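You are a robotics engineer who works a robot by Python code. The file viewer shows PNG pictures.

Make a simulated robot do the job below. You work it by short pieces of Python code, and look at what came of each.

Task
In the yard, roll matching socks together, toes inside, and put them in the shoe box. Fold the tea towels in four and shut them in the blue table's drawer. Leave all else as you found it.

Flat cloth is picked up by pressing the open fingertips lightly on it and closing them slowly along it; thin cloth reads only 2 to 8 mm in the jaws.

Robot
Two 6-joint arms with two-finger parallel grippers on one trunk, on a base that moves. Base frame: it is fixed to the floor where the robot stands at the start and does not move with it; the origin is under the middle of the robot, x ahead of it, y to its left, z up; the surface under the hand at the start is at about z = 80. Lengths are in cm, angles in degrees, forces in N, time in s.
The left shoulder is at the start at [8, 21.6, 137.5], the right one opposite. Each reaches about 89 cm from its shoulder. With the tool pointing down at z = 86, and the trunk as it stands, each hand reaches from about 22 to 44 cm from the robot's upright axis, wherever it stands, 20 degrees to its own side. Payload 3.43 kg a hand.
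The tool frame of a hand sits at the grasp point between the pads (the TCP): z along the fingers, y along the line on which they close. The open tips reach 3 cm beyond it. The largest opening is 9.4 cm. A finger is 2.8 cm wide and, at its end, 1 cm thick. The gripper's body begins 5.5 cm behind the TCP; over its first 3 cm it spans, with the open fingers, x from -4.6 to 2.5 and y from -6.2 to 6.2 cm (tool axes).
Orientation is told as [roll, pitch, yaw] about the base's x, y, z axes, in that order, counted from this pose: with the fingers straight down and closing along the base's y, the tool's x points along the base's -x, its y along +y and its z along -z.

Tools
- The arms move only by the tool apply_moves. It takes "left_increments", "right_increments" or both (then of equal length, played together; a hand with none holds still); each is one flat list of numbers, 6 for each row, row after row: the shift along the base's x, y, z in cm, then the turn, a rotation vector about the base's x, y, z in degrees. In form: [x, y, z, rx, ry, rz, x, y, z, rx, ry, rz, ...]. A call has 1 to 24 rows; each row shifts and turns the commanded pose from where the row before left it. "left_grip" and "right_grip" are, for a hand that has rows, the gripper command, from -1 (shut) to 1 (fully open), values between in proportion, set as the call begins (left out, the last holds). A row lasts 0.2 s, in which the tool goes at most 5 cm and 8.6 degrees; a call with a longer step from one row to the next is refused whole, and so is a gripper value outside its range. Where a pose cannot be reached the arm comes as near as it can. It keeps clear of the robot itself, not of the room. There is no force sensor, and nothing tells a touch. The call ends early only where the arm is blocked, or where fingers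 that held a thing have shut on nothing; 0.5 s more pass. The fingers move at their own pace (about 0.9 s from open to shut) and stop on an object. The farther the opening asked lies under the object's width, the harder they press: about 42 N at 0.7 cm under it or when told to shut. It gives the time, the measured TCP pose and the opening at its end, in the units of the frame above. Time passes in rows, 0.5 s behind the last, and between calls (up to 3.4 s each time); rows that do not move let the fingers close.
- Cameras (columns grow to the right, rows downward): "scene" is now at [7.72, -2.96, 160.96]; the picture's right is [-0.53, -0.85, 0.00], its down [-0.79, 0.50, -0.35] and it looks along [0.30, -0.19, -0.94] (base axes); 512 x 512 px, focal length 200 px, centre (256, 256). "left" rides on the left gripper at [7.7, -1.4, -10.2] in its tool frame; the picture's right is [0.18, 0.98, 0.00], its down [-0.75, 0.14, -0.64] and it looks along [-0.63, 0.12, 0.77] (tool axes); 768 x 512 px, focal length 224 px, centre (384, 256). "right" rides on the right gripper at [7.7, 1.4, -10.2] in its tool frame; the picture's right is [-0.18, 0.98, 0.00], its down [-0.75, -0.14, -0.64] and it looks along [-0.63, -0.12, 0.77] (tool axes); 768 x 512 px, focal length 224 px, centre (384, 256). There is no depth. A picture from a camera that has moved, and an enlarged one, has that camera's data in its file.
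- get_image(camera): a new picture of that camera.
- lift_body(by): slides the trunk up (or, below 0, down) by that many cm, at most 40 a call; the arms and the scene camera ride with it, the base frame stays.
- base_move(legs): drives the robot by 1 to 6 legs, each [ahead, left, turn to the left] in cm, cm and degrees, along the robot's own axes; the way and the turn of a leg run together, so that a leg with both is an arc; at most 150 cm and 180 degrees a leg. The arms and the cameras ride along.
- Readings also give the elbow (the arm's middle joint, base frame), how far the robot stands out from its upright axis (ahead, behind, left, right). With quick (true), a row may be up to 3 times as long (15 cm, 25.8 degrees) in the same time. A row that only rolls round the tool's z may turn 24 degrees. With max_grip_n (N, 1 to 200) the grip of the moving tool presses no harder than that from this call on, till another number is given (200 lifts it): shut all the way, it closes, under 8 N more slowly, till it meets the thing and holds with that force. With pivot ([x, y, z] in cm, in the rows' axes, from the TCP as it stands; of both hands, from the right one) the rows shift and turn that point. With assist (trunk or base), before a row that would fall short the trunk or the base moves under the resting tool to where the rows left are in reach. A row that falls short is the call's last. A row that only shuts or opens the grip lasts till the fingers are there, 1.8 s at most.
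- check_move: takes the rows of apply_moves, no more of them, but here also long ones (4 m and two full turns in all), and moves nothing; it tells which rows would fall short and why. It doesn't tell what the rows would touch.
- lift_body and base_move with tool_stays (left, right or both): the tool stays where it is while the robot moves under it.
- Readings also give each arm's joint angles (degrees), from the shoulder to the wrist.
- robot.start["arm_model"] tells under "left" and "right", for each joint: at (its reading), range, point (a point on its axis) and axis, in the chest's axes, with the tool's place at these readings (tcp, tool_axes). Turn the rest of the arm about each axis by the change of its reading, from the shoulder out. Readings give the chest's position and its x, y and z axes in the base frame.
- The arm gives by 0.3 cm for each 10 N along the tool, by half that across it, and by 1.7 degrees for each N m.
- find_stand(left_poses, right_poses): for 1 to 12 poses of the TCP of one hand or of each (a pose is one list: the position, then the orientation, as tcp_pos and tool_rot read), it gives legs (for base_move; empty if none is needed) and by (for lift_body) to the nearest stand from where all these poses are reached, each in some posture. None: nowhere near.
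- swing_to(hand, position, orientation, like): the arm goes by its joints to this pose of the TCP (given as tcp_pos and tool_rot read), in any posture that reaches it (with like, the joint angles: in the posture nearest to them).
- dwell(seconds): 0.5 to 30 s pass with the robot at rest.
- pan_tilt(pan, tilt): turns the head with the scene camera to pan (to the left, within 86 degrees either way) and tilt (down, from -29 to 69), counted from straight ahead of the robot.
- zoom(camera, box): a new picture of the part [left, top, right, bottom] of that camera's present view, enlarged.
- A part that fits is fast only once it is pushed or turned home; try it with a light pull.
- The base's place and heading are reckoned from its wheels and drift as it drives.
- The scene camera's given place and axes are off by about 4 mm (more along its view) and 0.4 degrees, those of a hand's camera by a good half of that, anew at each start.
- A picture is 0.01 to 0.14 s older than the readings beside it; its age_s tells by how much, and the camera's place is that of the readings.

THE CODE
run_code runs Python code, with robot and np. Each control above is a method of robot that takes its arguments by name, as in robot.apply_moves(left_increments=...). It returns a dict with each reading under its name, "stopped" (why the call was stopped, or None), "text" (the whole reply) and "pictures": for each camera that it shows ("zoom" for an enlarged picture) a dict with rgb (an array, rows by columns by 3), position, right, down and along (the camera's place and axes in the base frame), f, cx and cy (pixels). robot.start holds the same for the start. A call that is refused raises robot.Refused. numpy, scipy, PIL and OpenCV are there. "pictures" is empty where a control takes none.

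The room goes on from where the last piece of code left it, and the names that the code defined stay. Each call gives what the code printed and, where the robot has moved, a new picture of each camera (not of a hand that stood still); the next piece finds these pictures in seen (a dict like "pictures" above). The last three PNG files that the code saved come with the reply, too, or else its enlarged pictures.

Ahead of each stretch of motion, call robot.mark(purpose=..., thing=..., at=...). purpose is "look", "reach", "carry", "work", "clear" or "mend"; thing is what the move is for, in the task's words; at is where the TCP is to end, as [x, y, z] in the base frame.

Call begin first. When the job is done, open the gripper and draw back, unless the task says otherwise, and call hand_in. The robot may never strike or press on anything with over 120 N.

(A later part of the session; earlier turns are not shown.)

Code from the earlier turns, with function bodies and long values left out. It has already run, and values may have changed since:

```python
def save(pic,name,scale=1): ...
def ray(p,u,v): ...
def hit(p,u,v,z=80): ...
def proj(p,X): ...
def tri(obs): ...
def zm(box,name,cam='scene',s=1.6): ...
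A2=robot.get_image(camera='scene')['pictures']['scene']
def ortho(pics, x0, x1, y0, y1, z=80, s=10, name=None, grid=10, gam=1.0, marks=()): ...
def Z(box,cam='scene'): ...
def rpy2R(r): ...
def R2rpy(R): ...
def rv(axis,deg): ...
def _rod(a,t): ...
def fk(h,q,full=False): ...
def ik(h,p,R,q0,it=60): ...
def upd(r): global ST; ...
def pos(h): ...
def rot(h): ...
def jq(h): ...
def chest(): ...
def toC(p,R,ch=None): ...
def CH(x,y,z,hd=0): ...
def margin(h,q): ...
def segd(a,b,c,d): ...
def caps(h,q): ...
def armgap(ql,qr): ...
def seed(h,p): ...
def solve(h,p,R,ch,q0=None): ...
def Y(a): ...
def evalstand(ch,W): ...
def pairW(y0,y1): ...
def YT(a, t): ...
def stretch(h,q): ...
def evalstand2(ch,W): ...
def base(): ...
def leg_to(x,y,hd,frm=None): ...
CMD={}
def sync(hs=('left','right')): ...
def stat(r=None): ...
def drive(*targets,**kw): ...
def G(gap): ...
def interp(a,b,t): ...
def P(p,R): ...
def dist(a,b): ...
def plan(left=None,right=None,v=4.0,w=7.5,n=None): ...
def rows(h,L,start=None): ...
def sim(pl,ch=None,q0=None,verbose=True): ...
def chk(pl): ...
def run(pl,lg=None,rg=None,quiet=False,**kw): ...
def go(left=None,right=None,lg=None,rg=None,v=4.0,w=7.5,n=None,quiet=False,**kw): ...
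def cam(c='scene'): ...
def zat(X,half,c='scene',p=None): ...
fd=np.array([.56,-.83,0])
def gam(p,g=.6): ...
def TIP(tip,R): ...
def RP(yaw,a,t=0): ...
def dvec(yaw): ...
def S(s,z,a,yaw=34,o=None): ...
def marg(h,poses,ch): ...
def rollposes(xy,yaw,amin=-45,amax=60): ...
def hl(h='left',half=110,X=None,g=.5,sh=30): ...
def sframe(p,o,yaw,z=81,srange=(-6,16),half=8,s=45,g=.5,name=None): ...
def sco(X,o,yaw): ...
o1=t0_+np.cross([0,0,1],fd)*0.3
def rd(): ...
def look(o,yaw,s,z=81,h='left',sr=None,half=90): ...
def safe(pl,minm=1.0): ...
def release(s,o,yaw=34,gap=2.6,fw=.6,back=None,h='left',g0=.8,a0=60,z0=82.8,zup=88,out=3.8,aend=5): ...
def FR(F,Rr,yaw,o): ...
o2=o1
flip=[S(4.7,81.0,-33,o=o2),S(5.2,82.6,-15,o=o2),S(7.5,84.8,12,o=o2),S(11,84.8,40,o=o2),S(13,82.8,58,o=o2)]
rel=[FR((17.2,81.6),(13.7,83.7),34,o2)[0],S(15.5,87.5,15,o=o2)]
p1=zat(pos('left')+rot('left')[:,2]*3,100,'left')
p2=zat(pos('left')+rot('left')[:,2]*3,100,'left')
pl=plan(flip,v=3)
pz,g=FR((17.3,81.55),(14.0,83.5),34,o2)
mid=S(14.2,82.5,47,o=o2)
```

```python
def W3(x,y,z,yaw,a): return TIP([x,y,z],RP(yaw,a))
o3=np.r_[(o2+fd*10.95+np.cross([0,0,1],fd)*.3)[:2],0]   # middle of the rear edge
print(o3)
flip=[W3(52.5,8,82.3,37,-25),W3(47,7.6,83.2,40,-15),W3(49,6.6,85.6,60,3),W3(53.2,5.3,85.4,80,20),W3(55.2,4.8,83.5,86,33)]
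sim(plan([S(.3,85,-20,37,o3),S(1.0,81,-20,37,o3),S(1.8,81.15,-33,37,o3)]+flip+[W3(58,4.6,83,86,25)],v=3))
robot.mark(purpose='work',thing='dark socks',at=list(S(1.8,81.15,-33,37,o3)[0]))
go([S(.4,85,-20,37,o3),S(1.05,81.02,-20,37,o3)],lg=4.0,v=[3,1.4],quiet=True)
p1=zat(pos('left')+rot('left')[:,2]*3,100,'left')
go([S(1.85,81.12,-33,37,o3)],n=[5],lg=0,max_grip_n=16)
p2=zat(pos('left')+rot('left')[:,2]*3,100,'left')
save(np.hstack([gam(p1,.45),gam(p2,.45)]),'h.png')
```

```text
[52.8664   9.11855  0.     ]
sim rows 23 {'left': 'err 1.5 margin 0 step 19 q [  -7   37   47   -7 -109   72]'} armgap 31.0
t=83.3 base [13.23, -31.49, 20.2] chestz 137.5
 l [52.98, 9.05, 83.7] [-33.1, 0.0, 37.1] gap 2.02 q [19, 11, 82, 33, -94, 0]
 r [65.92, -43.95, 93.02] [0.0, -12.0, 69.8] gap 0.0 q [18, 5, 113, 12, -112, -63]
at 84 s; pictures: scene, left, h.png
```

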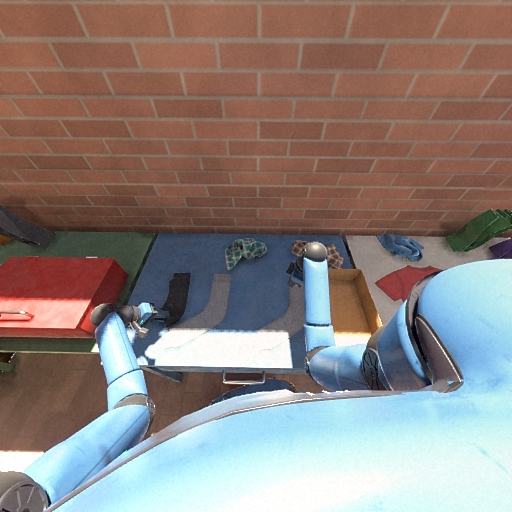

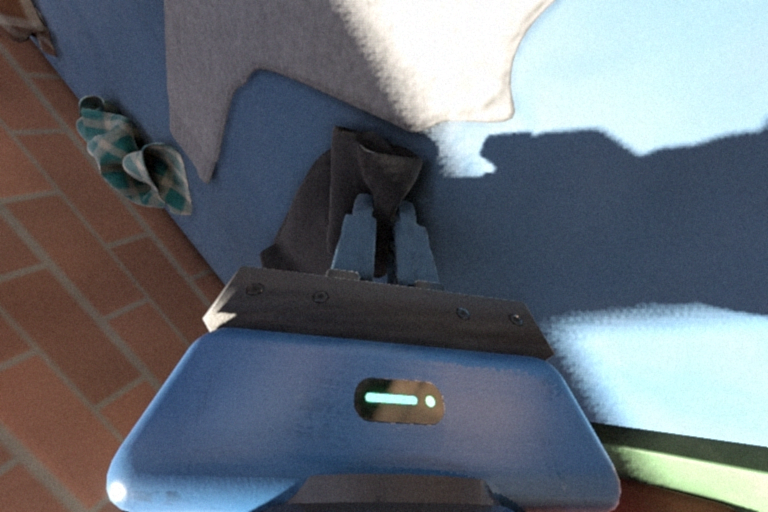

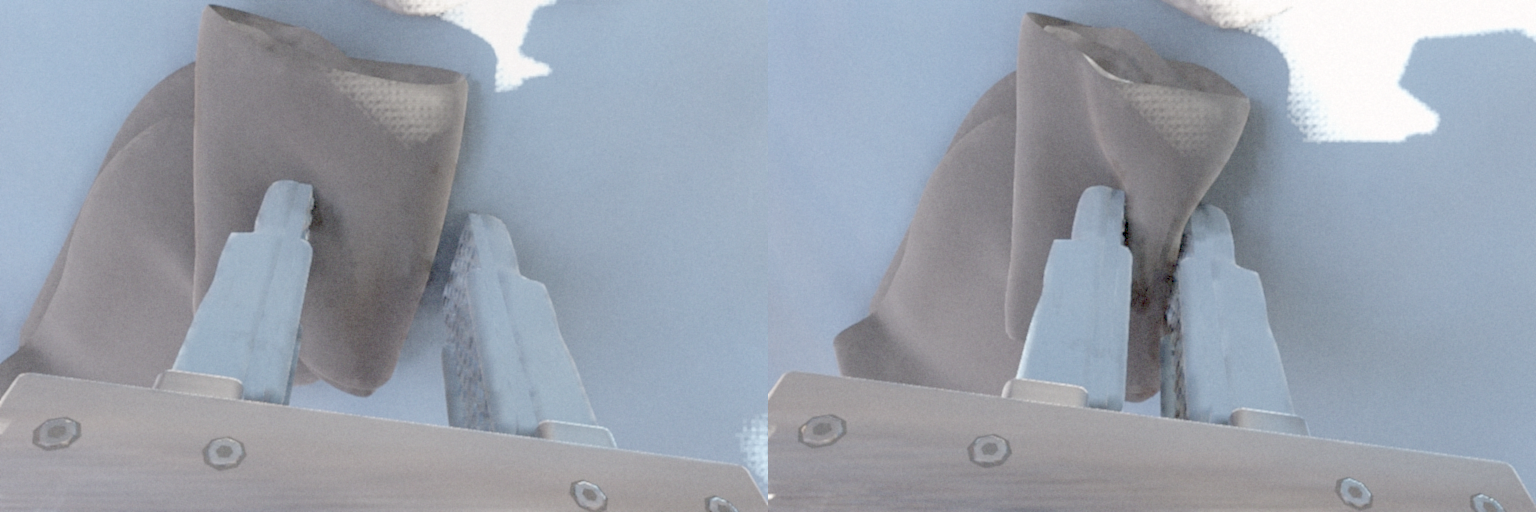

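```python
def trace(pl,h,ch=None):
    q=jq(h)
    for i,(p,R) in enumerate(pl[h]):
        q,e=ik(h,*toC(p,R,ch),q);print(i,(p+3*R[:,2]).round(1),q.round().astype(int),'%.1f'%e)
for dx in(0,2):
  for (a1,a2) in((12,26),(16,30)):
    flip=[W3(52.8,7.9,82.2,37,-27),W3(47+dx,7.6,83.0,40,-18),W3(49+dx,6.6,85.4,60,-3),W3(53.2+dx,5.3,85.0,80,a1),W3(55.2+dx,4.8,83.3,86,a2)]
    print(dx,a1,a2);sim(plan(flip+[W3(58+dx,4.6,83,86,a2-8)],v=3))
```

```text
0 12 26
sim rows 16 {'left': 'err 0.0 margin 0 step 11 q [  -6   31   60   -6 -108   71]'} armgap 31.1
0 16 30
sim rows 16 {'left': 'err 0.5 margin 0 step 12 q [  -7   34   53   -7 -109   72]'} armgap 31.0
2 12 26
sim rows 16 {'left': 'err 0.0 margin 2 step 12 q [  -7   35   53   -5 -105   72]'} armgap 31.0
2 16 30
sim rows 16 {'left': 'err 0.0 margin 1 step 15 q [  -7   40   44   -6 -105   73]'} armgap 30.9
at 84 s; pictures: none, as the robot has not moved
```

```python
dx=1.5
flip=[W3(53.6,7.7,81.9,37,-30),W3(47+dx,7.6,83.0,40,-18),W3(49+dx,6.6,85.4,60,-4),W3(53.2+dx,5.3,85.0,80,10),W3(55.2+dx,4.8,83.4,86,27)]
pl=plan(flip,v=[1,2.5,3,3,3],n=[2,0,0,0,0])
robot.mark(purpose='work',thing='dark socks',at=list(pl['left'][-1][0]))
run(safe(pl),lg=0,max_grip_n=20)
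hl(half=130,sh=36);
```

```text
t=87.5 base [13.23, -31.48, 20.2] chestz 137.5
 l [58.05, 4.79, 86.01] [26.8, 0.4, 85.9] gap 0.99 q [-7, 36, 50, -8, -111, 71]
 r [65.96, -43.91, 93.01] [0.0, -12.0, 69.9] gap 0.0 q [18, 5, 113, 12, -112, -63]
at 87 s; pictures: scene, left, h.png
```

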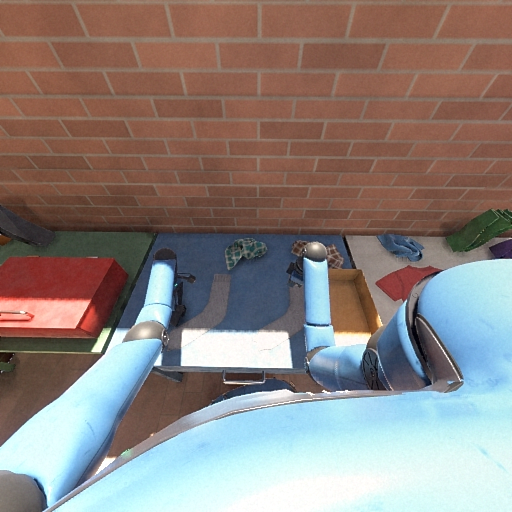

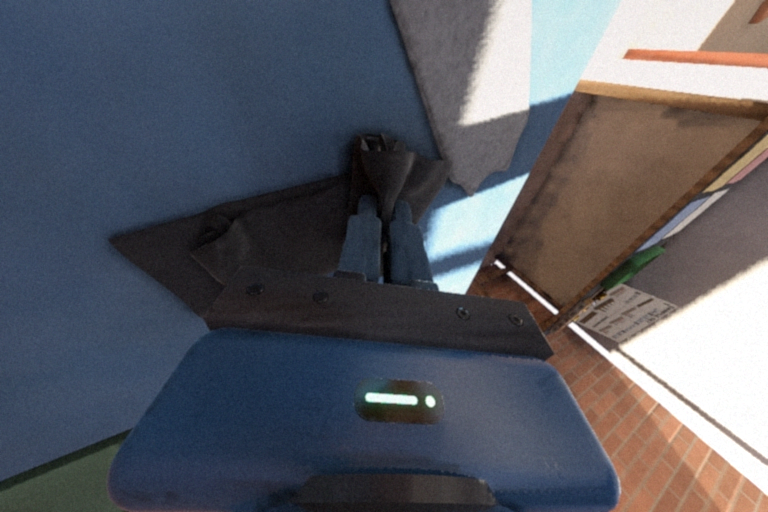

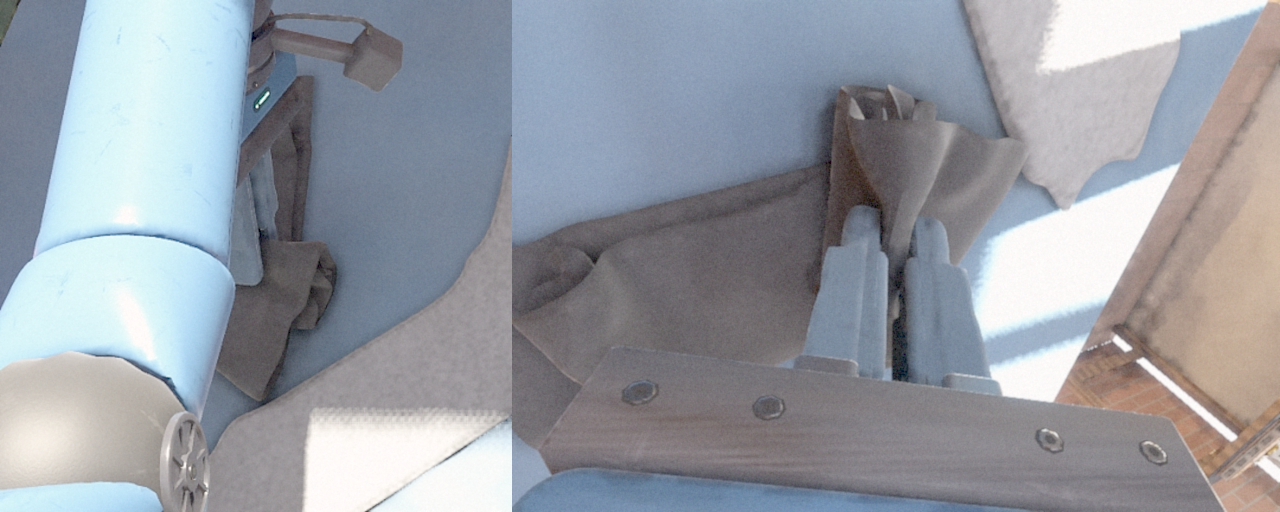

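```python
X=np.array([55,4,81.5]);pL=zat(X,150,'left');pS=zat([58,5,81],36)
a=ortho([pL],44,74,-6,16,z=80.5,s=26,gam=.45,grid=2);b=ortho([pS],44,74,-6,16,z=80.5,s=26,gam=.45,grid=2)
save(np.hstack([a,b]),'o1.png')
q_=Z([320,115,455,205],'left');save(gam(q_,.45),'h.png',1.3)
BK=Z([470,20,768,380],'left');save(BK,'bk.png',1.5);print(BK['position'],ray(seen['left'],660,200))
```

```text
[63.42 -3.24 94.41] [-0.96754026  0.20205754 -0.15178471]
at 87 s; pictures: o1.png, h.png, bk.png
```

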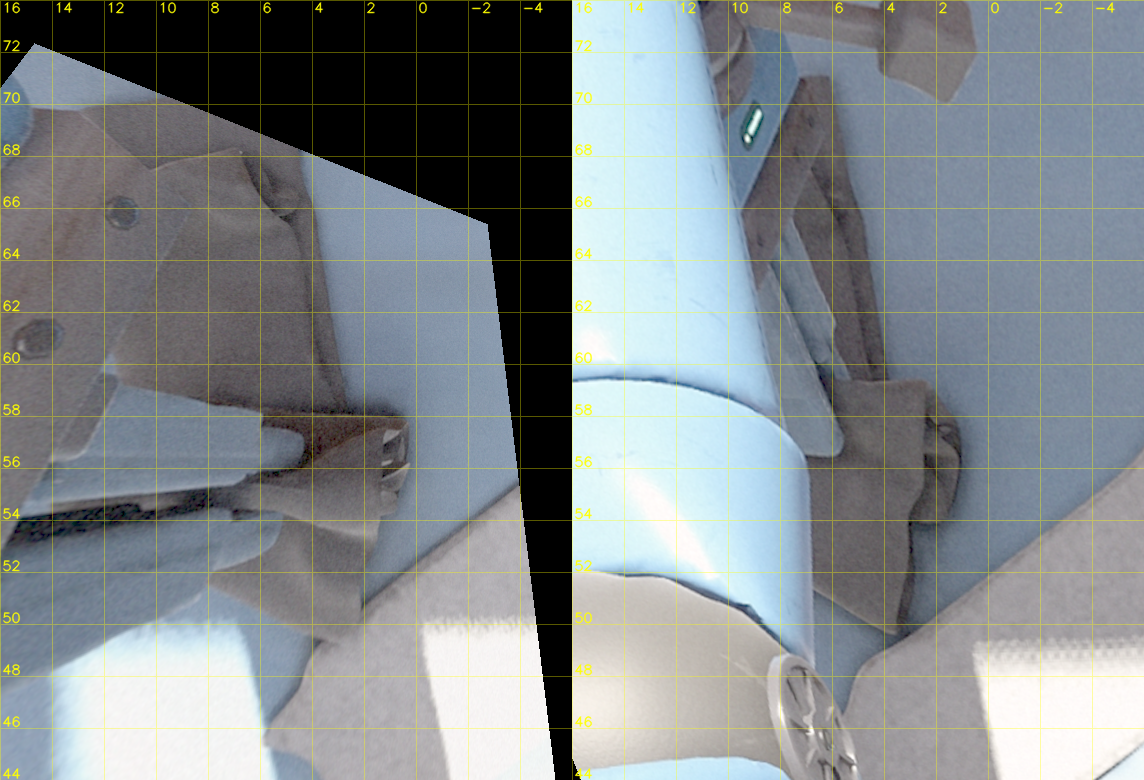

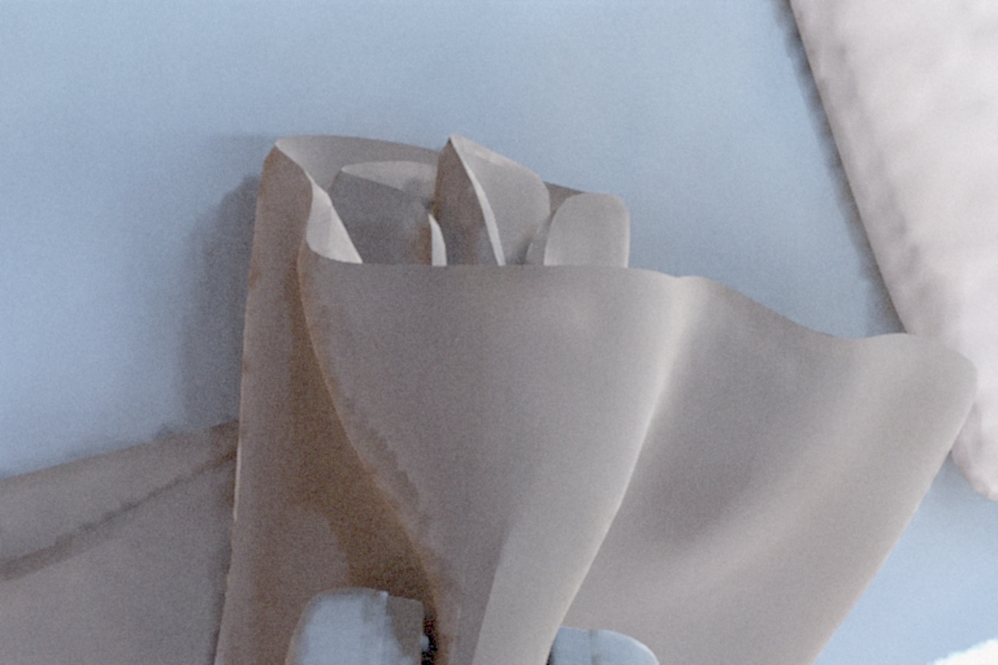

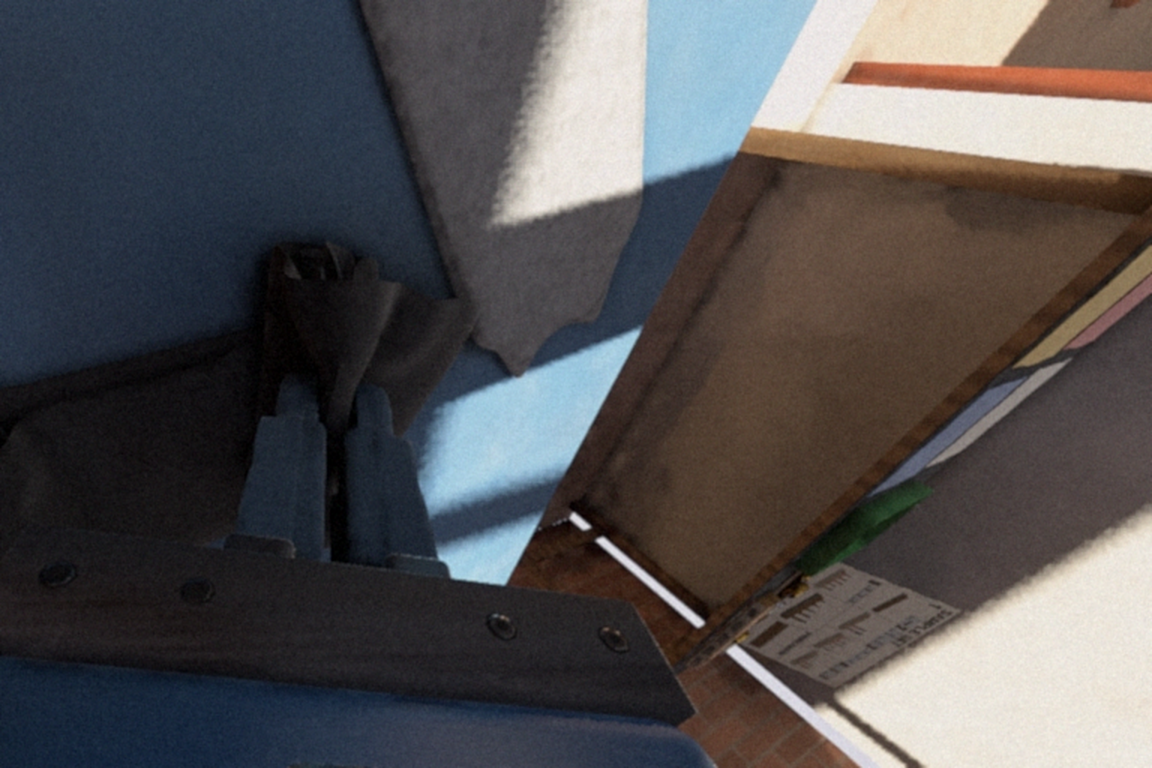

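```python
def need(x): return [W3(56.7,4.8,83.4,86,27),W3(x,5,83,90,50),W3(x+3,5,82.5,90,35),W3(x+2,5,87,90,5),W3(x-3,5,81.2,90,-33)]
res=[]
for hd in(-40,-20,0,20):
  for by in range(-45,20,8):
    for cz in(133,137.5,142,146):
        m=marg('left',need(60),CH(14,by,cz,hd))
        if m: res.append((m,hd,by,cz))
for r in sorted(res)[::-1][:14]: print(r)
```

```text
((4, 33), -40, 11, 146)
((3, 38), -40, -21, 146)
((1, 34), -40, 19, 142)
at 87 s; pictures: none, as the robot has not moved
```

```python
pl=plan([W3(58,5,84.1,89,24),W3(60,5.3,84.0,93,21),W3(61.5,5.6,83.1,95,20)],v=1.5)
robot.mark(purpose='work',thing='dark socks',at=list(pl['left'][-1][0]))
sim(pl);run(safe(pl))
hl(half=130,sh=36);
```

```text
sim rows 5 {'left': 'err 0.0 margin 4 step 5 q [  -5   43   38   -3 -101   80]'} armgap 31.0
t=88.9 base [13.22, -31.48, 20.2] chestz 137.5
 l [62.51, 5.79, 85.82] [20.0, 0.4, 95.2] gap 0.99 q [-5, 43, 38, -3, -101, 80]
 r [65.98, -43.91, 92.99] [0.0, -12.0, 69.9] gap 0.0 q [18, 5, 113, 12, -112, -63]
at 89 s; pictures: scene, left, h.png
```

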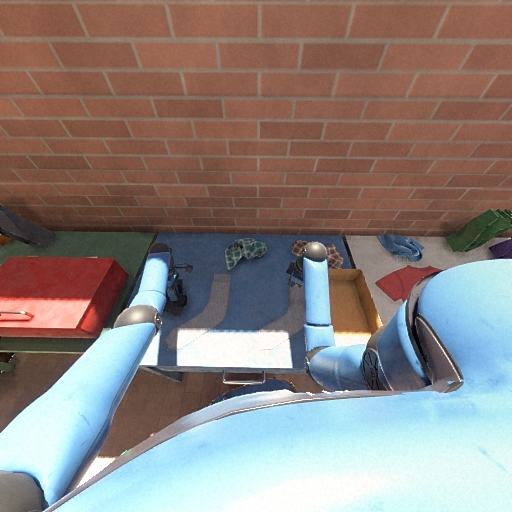

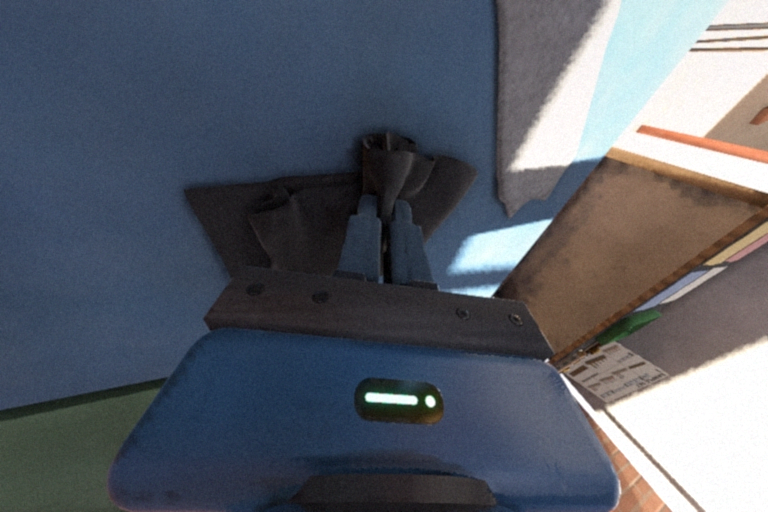

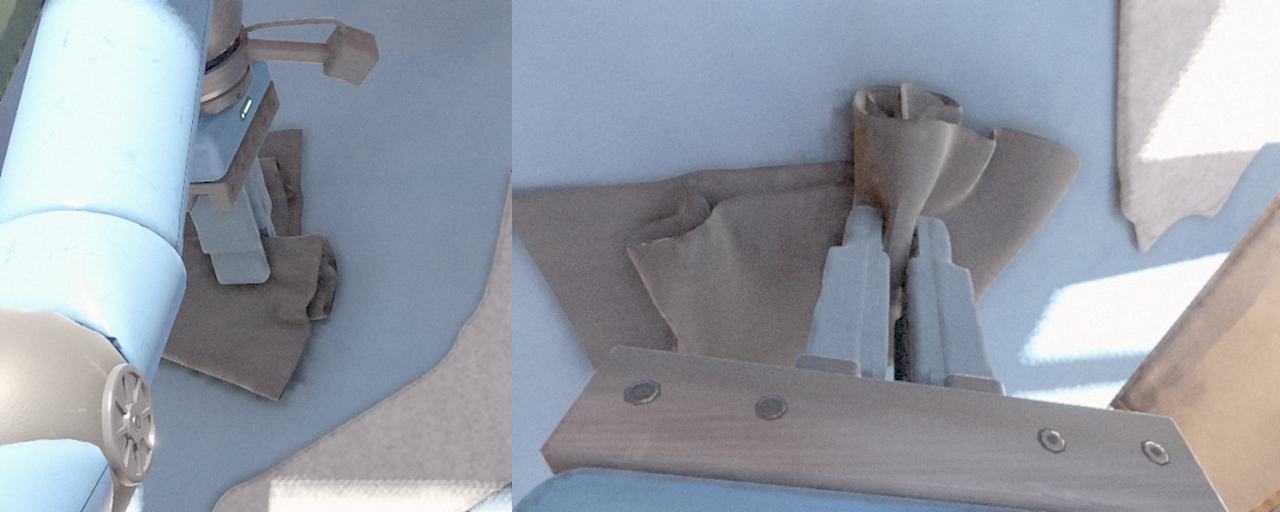

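```python
Wp=[W3(60,6.5,87,85,4),W3(58,7.5,93,55,2),W3(57,8,98,28,22),W3(55.5,10.5,96,22,45),W3(53.3,15.5,89.5,24,62),W3(51.6,19.2,84.6,25,64)]
pl=plan(Wp,v=3);trace(pl,'left');chk(pl);
```

```text
0 [61.   5.9 84.4] [  -5   35   56   -3 -106   76] 0.0
1 [60.5  6.2 85.7] [  -4   30   68   -3 -107   72] 0.0
2 [60.   6.5 87. ] [  -3   26   78   -2 -107   67] 0.0
3 [59.6  6.7 88.2] [  -3   25   81   -2 -110   61] 0.0
4 [59.2  6.9 89.4] [  -2   25   84   -2 -112   55] 0.0
5 [58.8  7.1 90.6] [  -2   24   87   -2 -113   48] 0.0
6 [58.4  7.3 91.8] [  -2   24   90   -2 -115   42] 0.2
7 [58.   7.5 93. ] [  -1   24   92   -2 -115   35] 1.1
8 [57.8  7.6 94. ] [  -3   25   93   -6 -115   29] 2.3
9 [57.5  7.7 95. ] [  -5   26   93  -11 -115   23] 3.3
10 [57.3  7.8 96. ] [  -6   26   93  -16 -115   17] 4.1
11 [57.2  7.9 97. ] [  -8   27   94  -21 -115   10] 4.7
12 [57.  8. 98.] [ -10   27   94  -26 -115    3] 5.1
13 [56.6  8.6 97.5] [ -11   26   93  -32 -115    1] 4.0
14 [56.2  9.3 96.9] [ -13   25   91  -38 -115    0] 2.8
15 [55.9  9.9 96.5] [ -14   24   89  -43 -115   -1] 1.6
16 [55.5 10.5 96. ] [ -16   23   86  -48 -115   -2] 0.4
17 [54.8 12.2 93.8] [ -15   22   81  -52 -112    1] 0.0
18 [54.  13.9 91.6] [ -15   22   74  -56 -108    5] 0.0
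19 [53.3 15.5 89.5] [ -14   22   65  -60 -105   11] 0.0
20 [52.7 16.7 87.9] [ -13   23   62  -60 -102   13] 0.0
21 [52.2 18.  86.2] [ -11   23   57  -61 -100   16] 0.0
22 [51.6 19.2 84.6] [-10  24  52 -61 -97  19] 0.0
check: left hand would fall short: row 8, 9, 10, 11, 12, 13 (row 8: joint 5 at its end (1 is at the shoulder); short by 1.2 cm and 5.0 degrees; another posture of the arm reaches the last pose; with assist the robot looks for a place from which the rows are in reach)
at 89 s; pictures: scene
```

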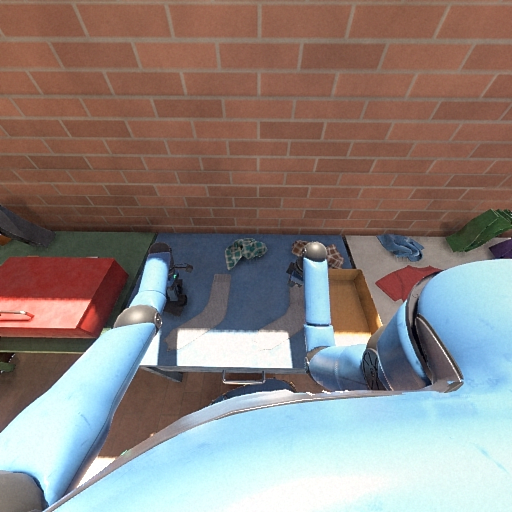

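```python
def W4(x,y,z,yaw,a,t=0): return TIP([x,y,z],RP(yaw,a,t))
Wp=[W4(60.3,6.3,87,82,2),W4(59,7,93,52,-3,6),W4(58,7.5,97.5,20,18,13),W4(56,10.3,95.5,18,45,6),W4(53.5,15.3,89.3,22,62),W4(51.8,18.8,84.8,25,64)]
pl=plan(Wp,v=3);sim(pl)
robot.mark(purpose='work',thing='dark socks',at=list(pl['left'][-1][0]))
run(safe(pl))
hl(half=130,sh=36);
```

```text
sim rows 23 {'left': 'err 0.0 margin 2 step 19 q [-10  24  53 -61 -97  19]'} armgap 29.6
t=94.4 base [13.22, -31.48, 20.2] chestz 137.5
 l [52.89, 16.42, 85.97] [64.1, 0.1, 25.1] gap 0.84 q [-10, 24, 52, -61, -97, 19]
 r [65.97, -43.93, 93.0] [0.0, -12.0, 69.9] gap 0.0 q [18, 5, 113, 12, -112, -63]
at 94 s; pictures: scene, left, h.png
```

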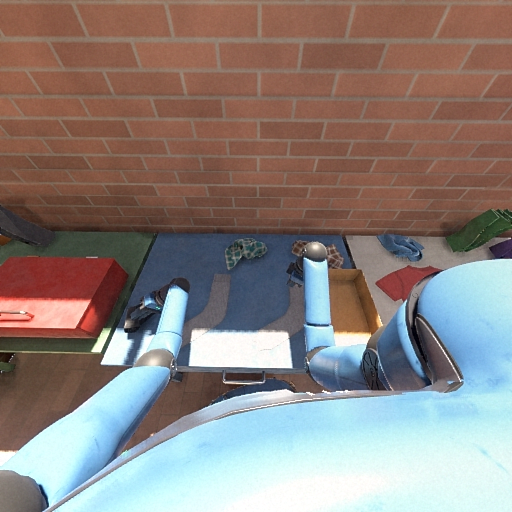

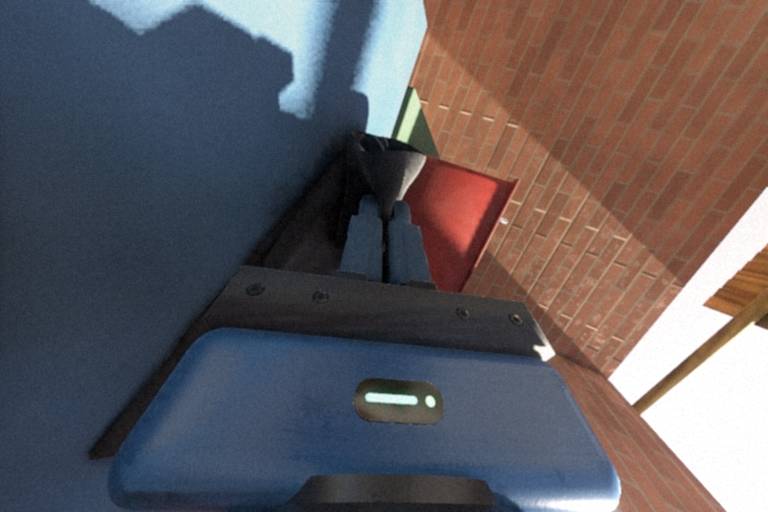

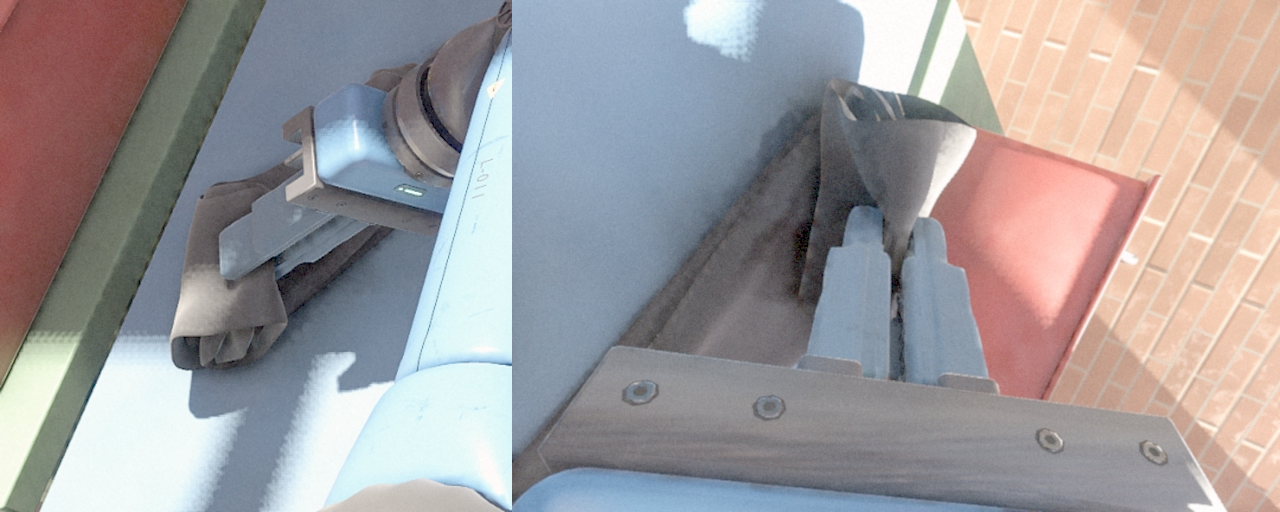

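```python
pL=seen['left'];pS=zat([54,16,81],30)
a=ortho([pL],42,68,4,28,z=80.4,s=26,gam=.45,grid=2);b=ortho([pS],42,68,4,28,z=80.4,s=26,gam=.45,grid=2)
save(np.hstack([a,b]),'o1.png')
q_=zat([49,18.5,83],13);q2=Z([320,110,455,200],'left');save(np.hstack([gam(q_,.45),gam(q2,.45)]),'h.png')
```

```text
at 94 s; pictures: o1.png, h.png
```

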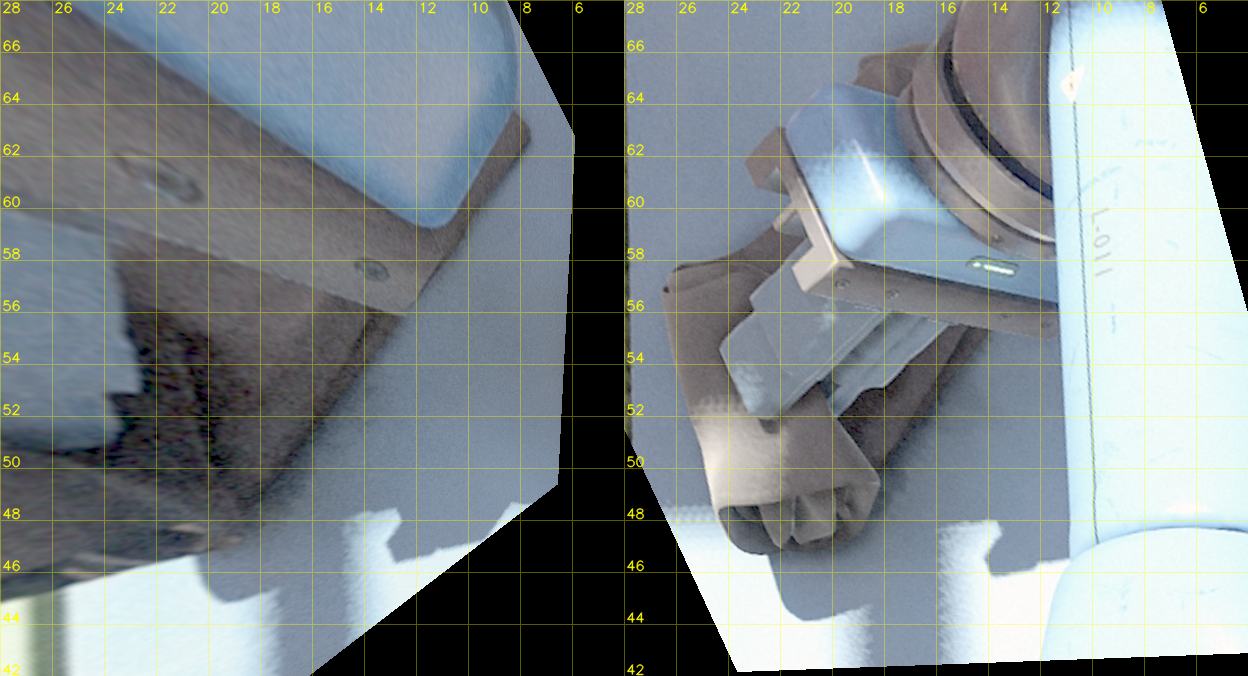

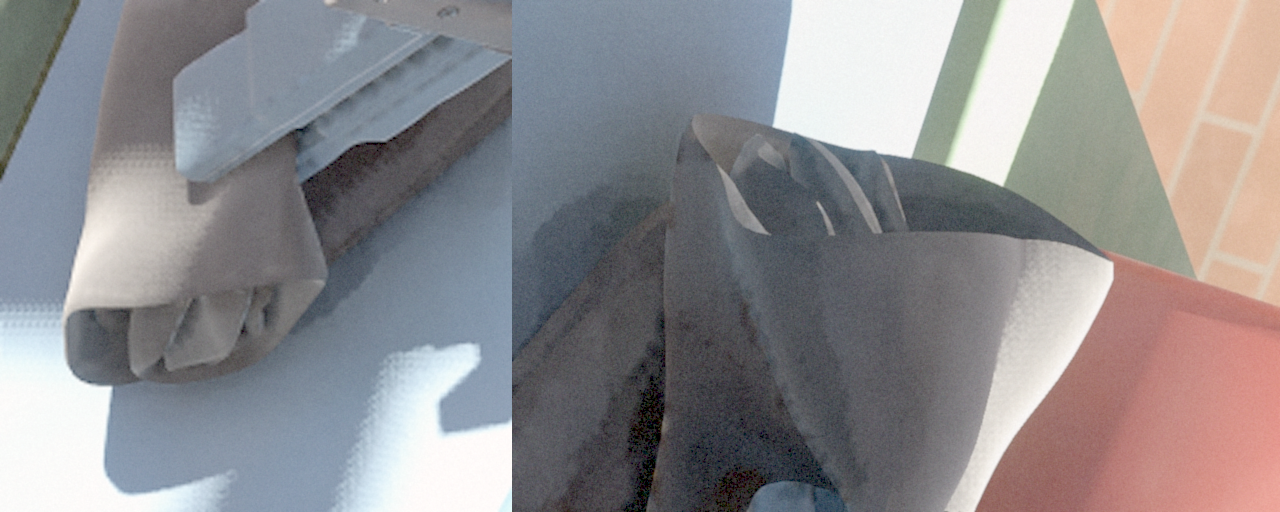

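```python
pl=plan([W4(52.6,18.6,83.9,32,60),W4(54.2,17.7,83.3,41,52)],v=1.2)
robot.mark(purpose='work',thing='dark socks',at=list(pl['left'][-1][0]))
sim(pl);run(safe(pl))
hl(half=130,sh=26);
```

```text
sim rows 4 {'left': 'err 0.0 margin 16 step 6 q [ -7  40  30 -45 -98  33]'} armgap 30.9
t=95.9 base [13.22, -31.48, 20.2] chestz 137.5
 l [55.68, 16.04, 85.1] [51.9, 0.0, 41.2] gap 0.84 q [-7, 40, 30, -44, -98, 33]
 r [65.93, -43.91, 93.03] [0.0, -12.0, 69.9] gap 0.0 q [18, 5, 113, 12, -112, -63]
at 96 s; pictures: scene, left, h.png
```

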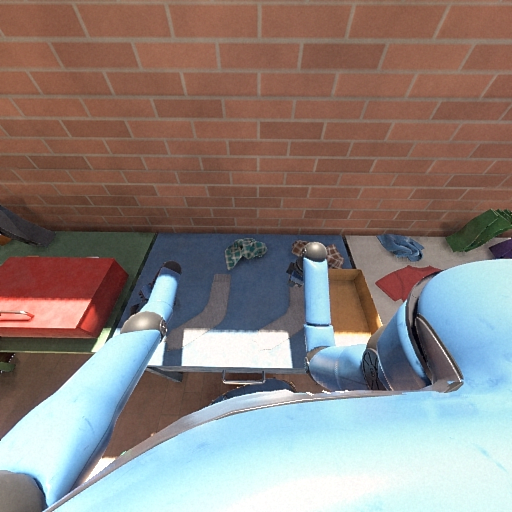

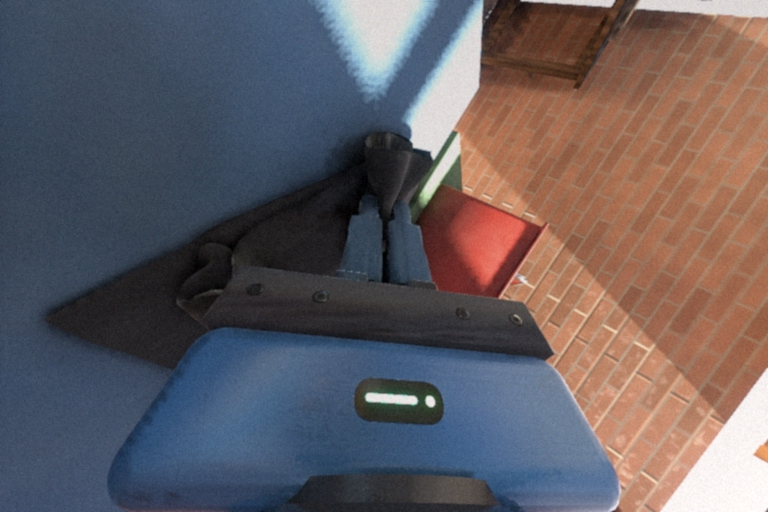

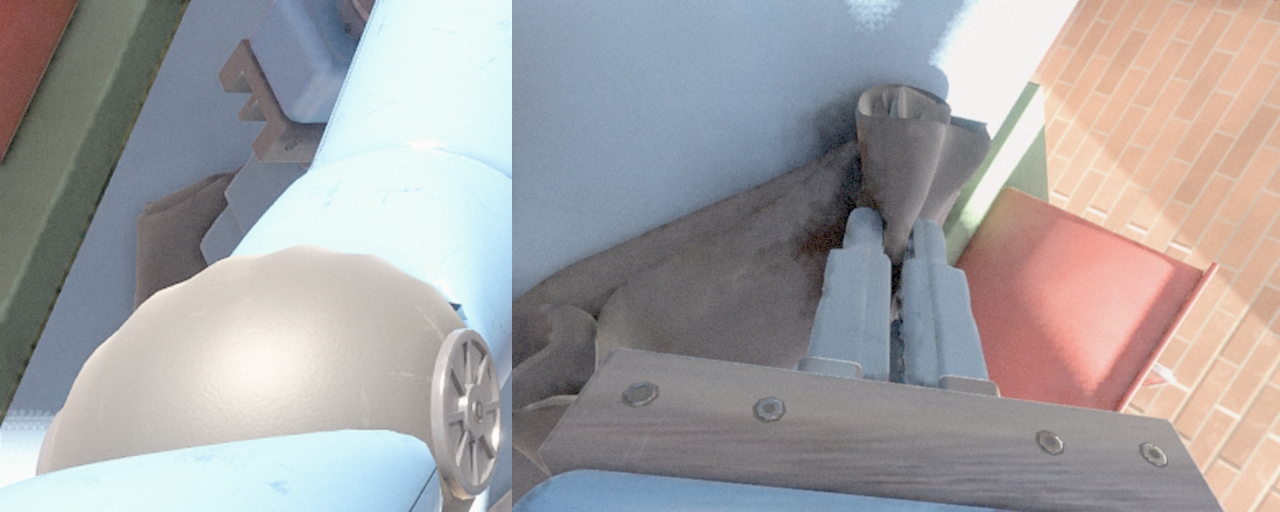

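```python
o4=np.array([54.2,17.7,0])
pz,g=FR((4.3,81.7),(1.0,83.7),44,o4)
run(safe(plan([S(1.2,82.8,43,43,o4),pz],n=[2,2])),lg=g,max_grip_n=200,quiet=True)
run(safe(plan([S(2.4,85.3,20,44,o4),S(.5,88,0,44,o4)],v=2.5)))
look(o4,44,1,81.5);
```

```text
t=98.7 base [13.22, -31.48, 20.2] chestz 137.5
 l [54.48, 17.46, 90.92] [-0.2, 0.1, 43.7] gap 3.83 q [12, 23, 84, 0, -107, 11]
 r [65.95, -43.89, 93.02] [0.0, -12.0, 69.9] gap 0.0 q [18, 5, 113, 12, -112, -63]
cams [  1.8  -7.6 101. ] [ 13.1 -55.4 163. ]
at 99 s; pictures: scene, left, o1.png
```

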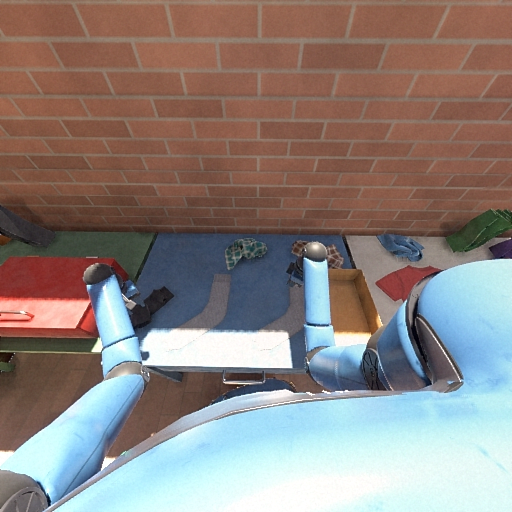

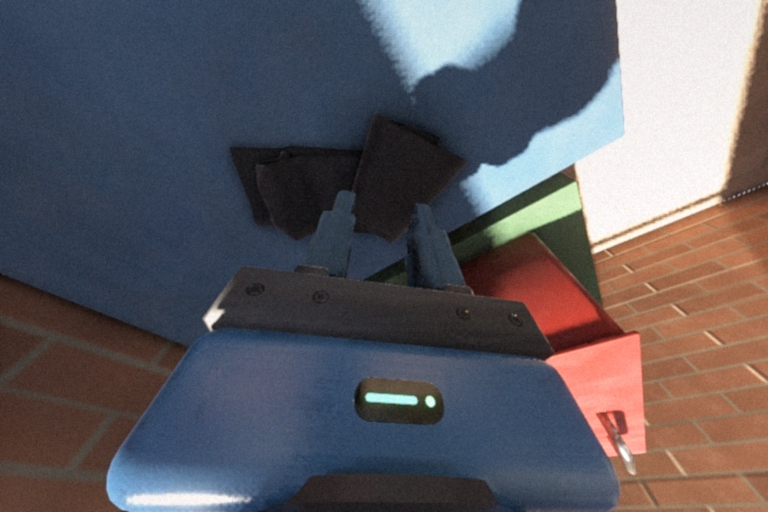

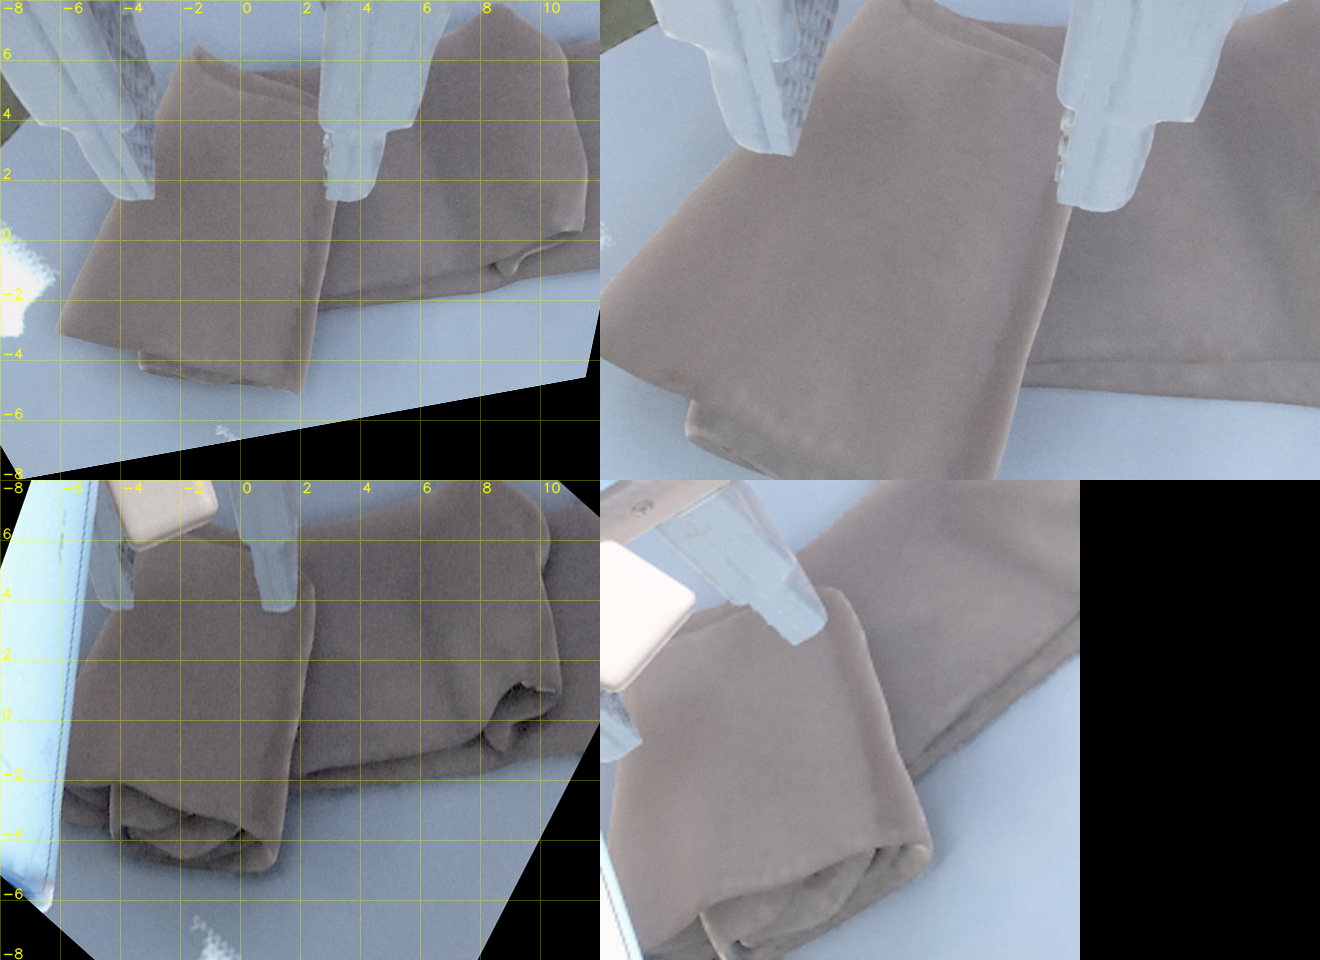

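```python
def w(s,t,o=o4,yaw=44):
    d=dvec(yaw);return (np.array([o[0],o[1],0])+d*s+np.cross([0,0,1],d)*t)[:2]
print(w(-4.1,.8),w(9.5,1.8),w(14.3,3.2))
Lneed=[W4(*w(-2.6,.6),81.2,26,-25),W4(*w(-1.8,.6),81.3,26,-45),W4(55,17,86,42,10),W4(58.5,14.5,83.6,56,48),W4(61,13,83,56,28)]
res=[]
for hd in(-20,-10,0,10,20):
  for by in range(-48,-8,4):
    for cz in(133,137.5):
        ch=CH(14,by,cz,hd);m=marg('left',Lneed,ch)
        if m:
            mb=marg('left',[W4(57,15,81,56,0),W4(55,-30,95,20,0,15),W4(52,-63,95,0,0,15),W4(52,-63,81.5,0,0,5)],ch)
            mr=marg('right',[W4(57,15,81,56,0,10),W4(55,-30,95,20,0,15),W4(60,-65,95,0,0,15),W4(60,-65,81.5,0,0,5)],ch)
            res.append((m,hd,by,cz,mb,mr))
for r in sorted(res,key=lambda r:r[0])[::-1][:25]: print(r)
```

```text
[51.92737252 21.20501988] [62.09406616 12.11665696] [66.43550206  9.63634764]
((9, 33), 0, -36, 137.5, None, None)
((9, 21), -20, -36, 137.5, None, None)
((8, 33), -10, -36, 137.5, None, None)
((7, 18), 10, -32, 137.5, None, None)
((5, 46), 0, -32, 137.5, None, None)
((5, 30), 10, -28, 137.5, None, None)
((5, 13), 10, -40, 133, None, None)
((4, 52), -10, -32, 137.5, None, None)
((4, 48), -20, -32, 137.5, None, None)
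((4, 35), 10, -24, 137.5, None, None)
((4, 28), 0, -40, 133, None, None)
((4, 26), -10, -40, 133, None, None)
((3, 37), 10, -36, 133, None, None)
((1, 50), 0, -28, 137.5, None, None)
((1, 50), 0, -36, 133, None, None)
((1, 50), -10, -36, 133, None, None)
((1, 45), -20, -36, 133, None, None)
((1, 37), 10, -20, 137.5, None, (2, 27))
((0, 62), -20, -28, 137.5, None, None)
((0, 44), 10, -32, 133, None, None)
((0, 12), 20, -28, 133, None, None)
at 99 s; pictures: none, as the robot has not moved
```

```python
robot.mark(purpose='work',thing='dark socks',at=list(W4(*w(-1.8,.6),81.3,26,-45)[0]))
ch=CH(14,-34.5,137.5,0)
print(marg('right',[CMD['right']],ch),marg('left',[CMD['left']],ch),marg('left',Lneed,ch))
drive((14,-34.5,0),tool_stays='both')
look(o4,44,1,81.5);
```

```text
(7, 99) (4, 95) (8, 42)
t=102.3 base [13.78, -34.66, -0.0] chestz 137.5
 l [54.36, 17.59, 90.92] [-0.2, 0.4, 43.9] gap 3.83 q [43, 16, 94, 0, -111, 1]
 r [66.02, -43.79, 93.01] [0.0, -11.8, 69.9] gap 0.0 q [-11, 15, 99, 11, -108, -55]
cams [  1.6  -7.6 101.1] [ 18.4 -59.6 163. ]
at 102 s; pictures: scene, o1.png
```

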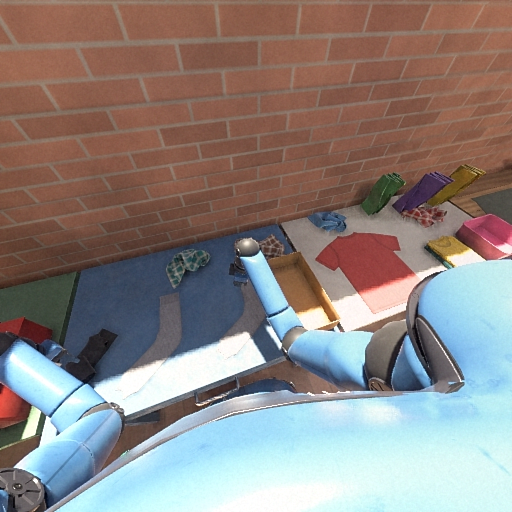

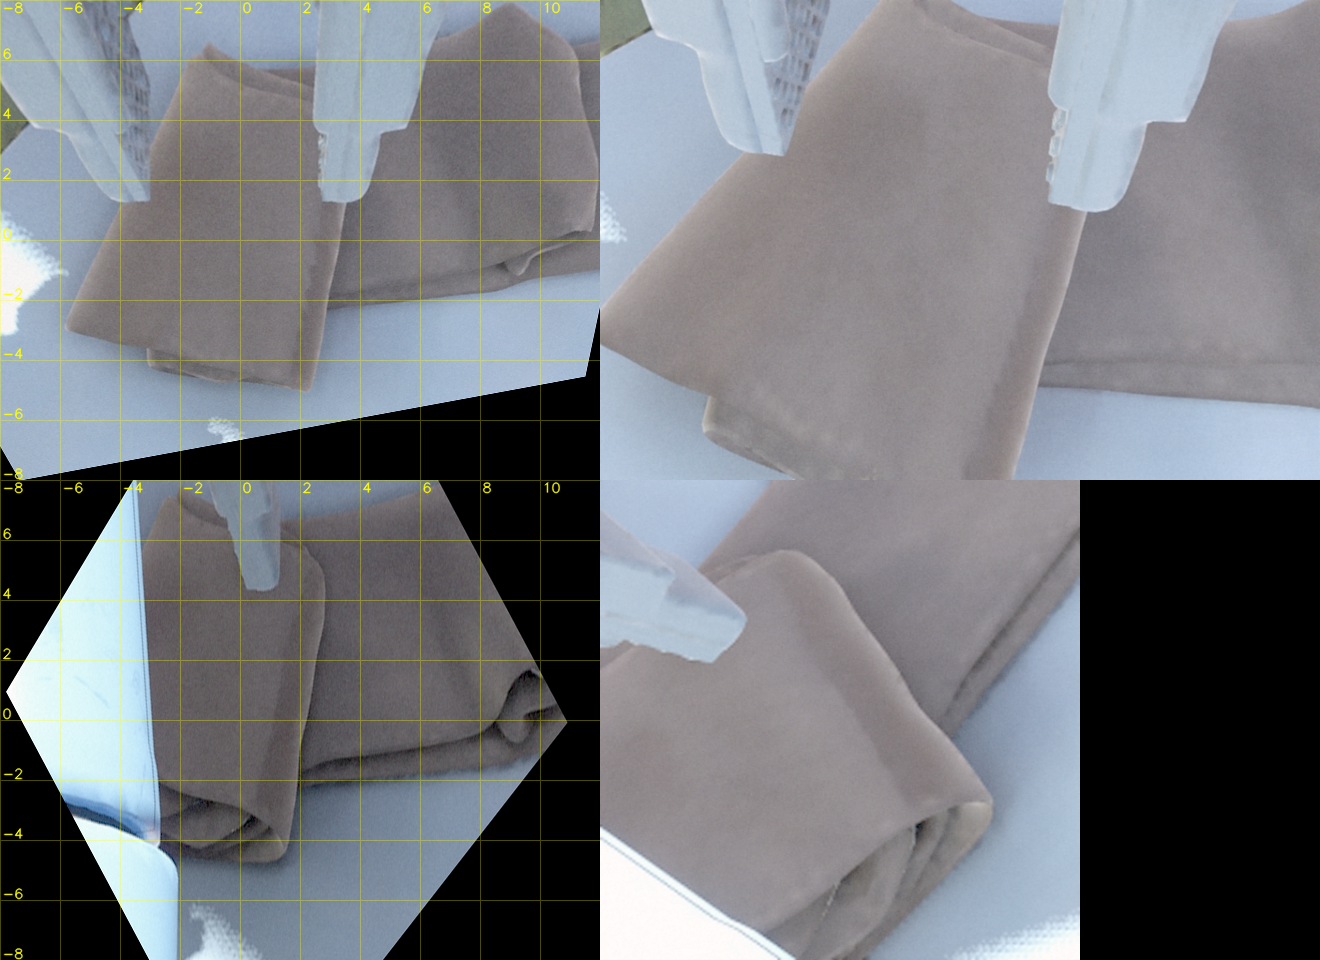

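```python
HL=cam('left');A=cam()
save(Z([420,150,720,480],'left'),'h.png',1.3)
for uv in[(533,235),(636,333),(638,455),(465,275)]: print(uv,[hit(HL,*uv,z).round(1) for z in(80,86,92)])
save(A2['rgb'][270:430,260:430],'s.png',5)
```

```text
(533, 235) [array([44.5, 32.6, 80. ]), array([46. , 26.5, 86. ]), array([47.6, 20.5, 92. ])]
(636, 333) [array([35.1, 63.7, 80. ]), array([39.3, 48.8, 86. ]), array([43.5, 33.9, 92. ])]
(638, 455) [array([ 34.6, 183.9,  80. ]), array([ 38.9, 134.8,  86. ]), array([43.3, 85.6, 92. ])]
(465, 275) [array([53.2, 34.1, 80. ]), array([52.3, 27.6, 86. ]), array([51.3, 21.1, 92. ])]
at 102 s; pictures: h.png, s.png
```

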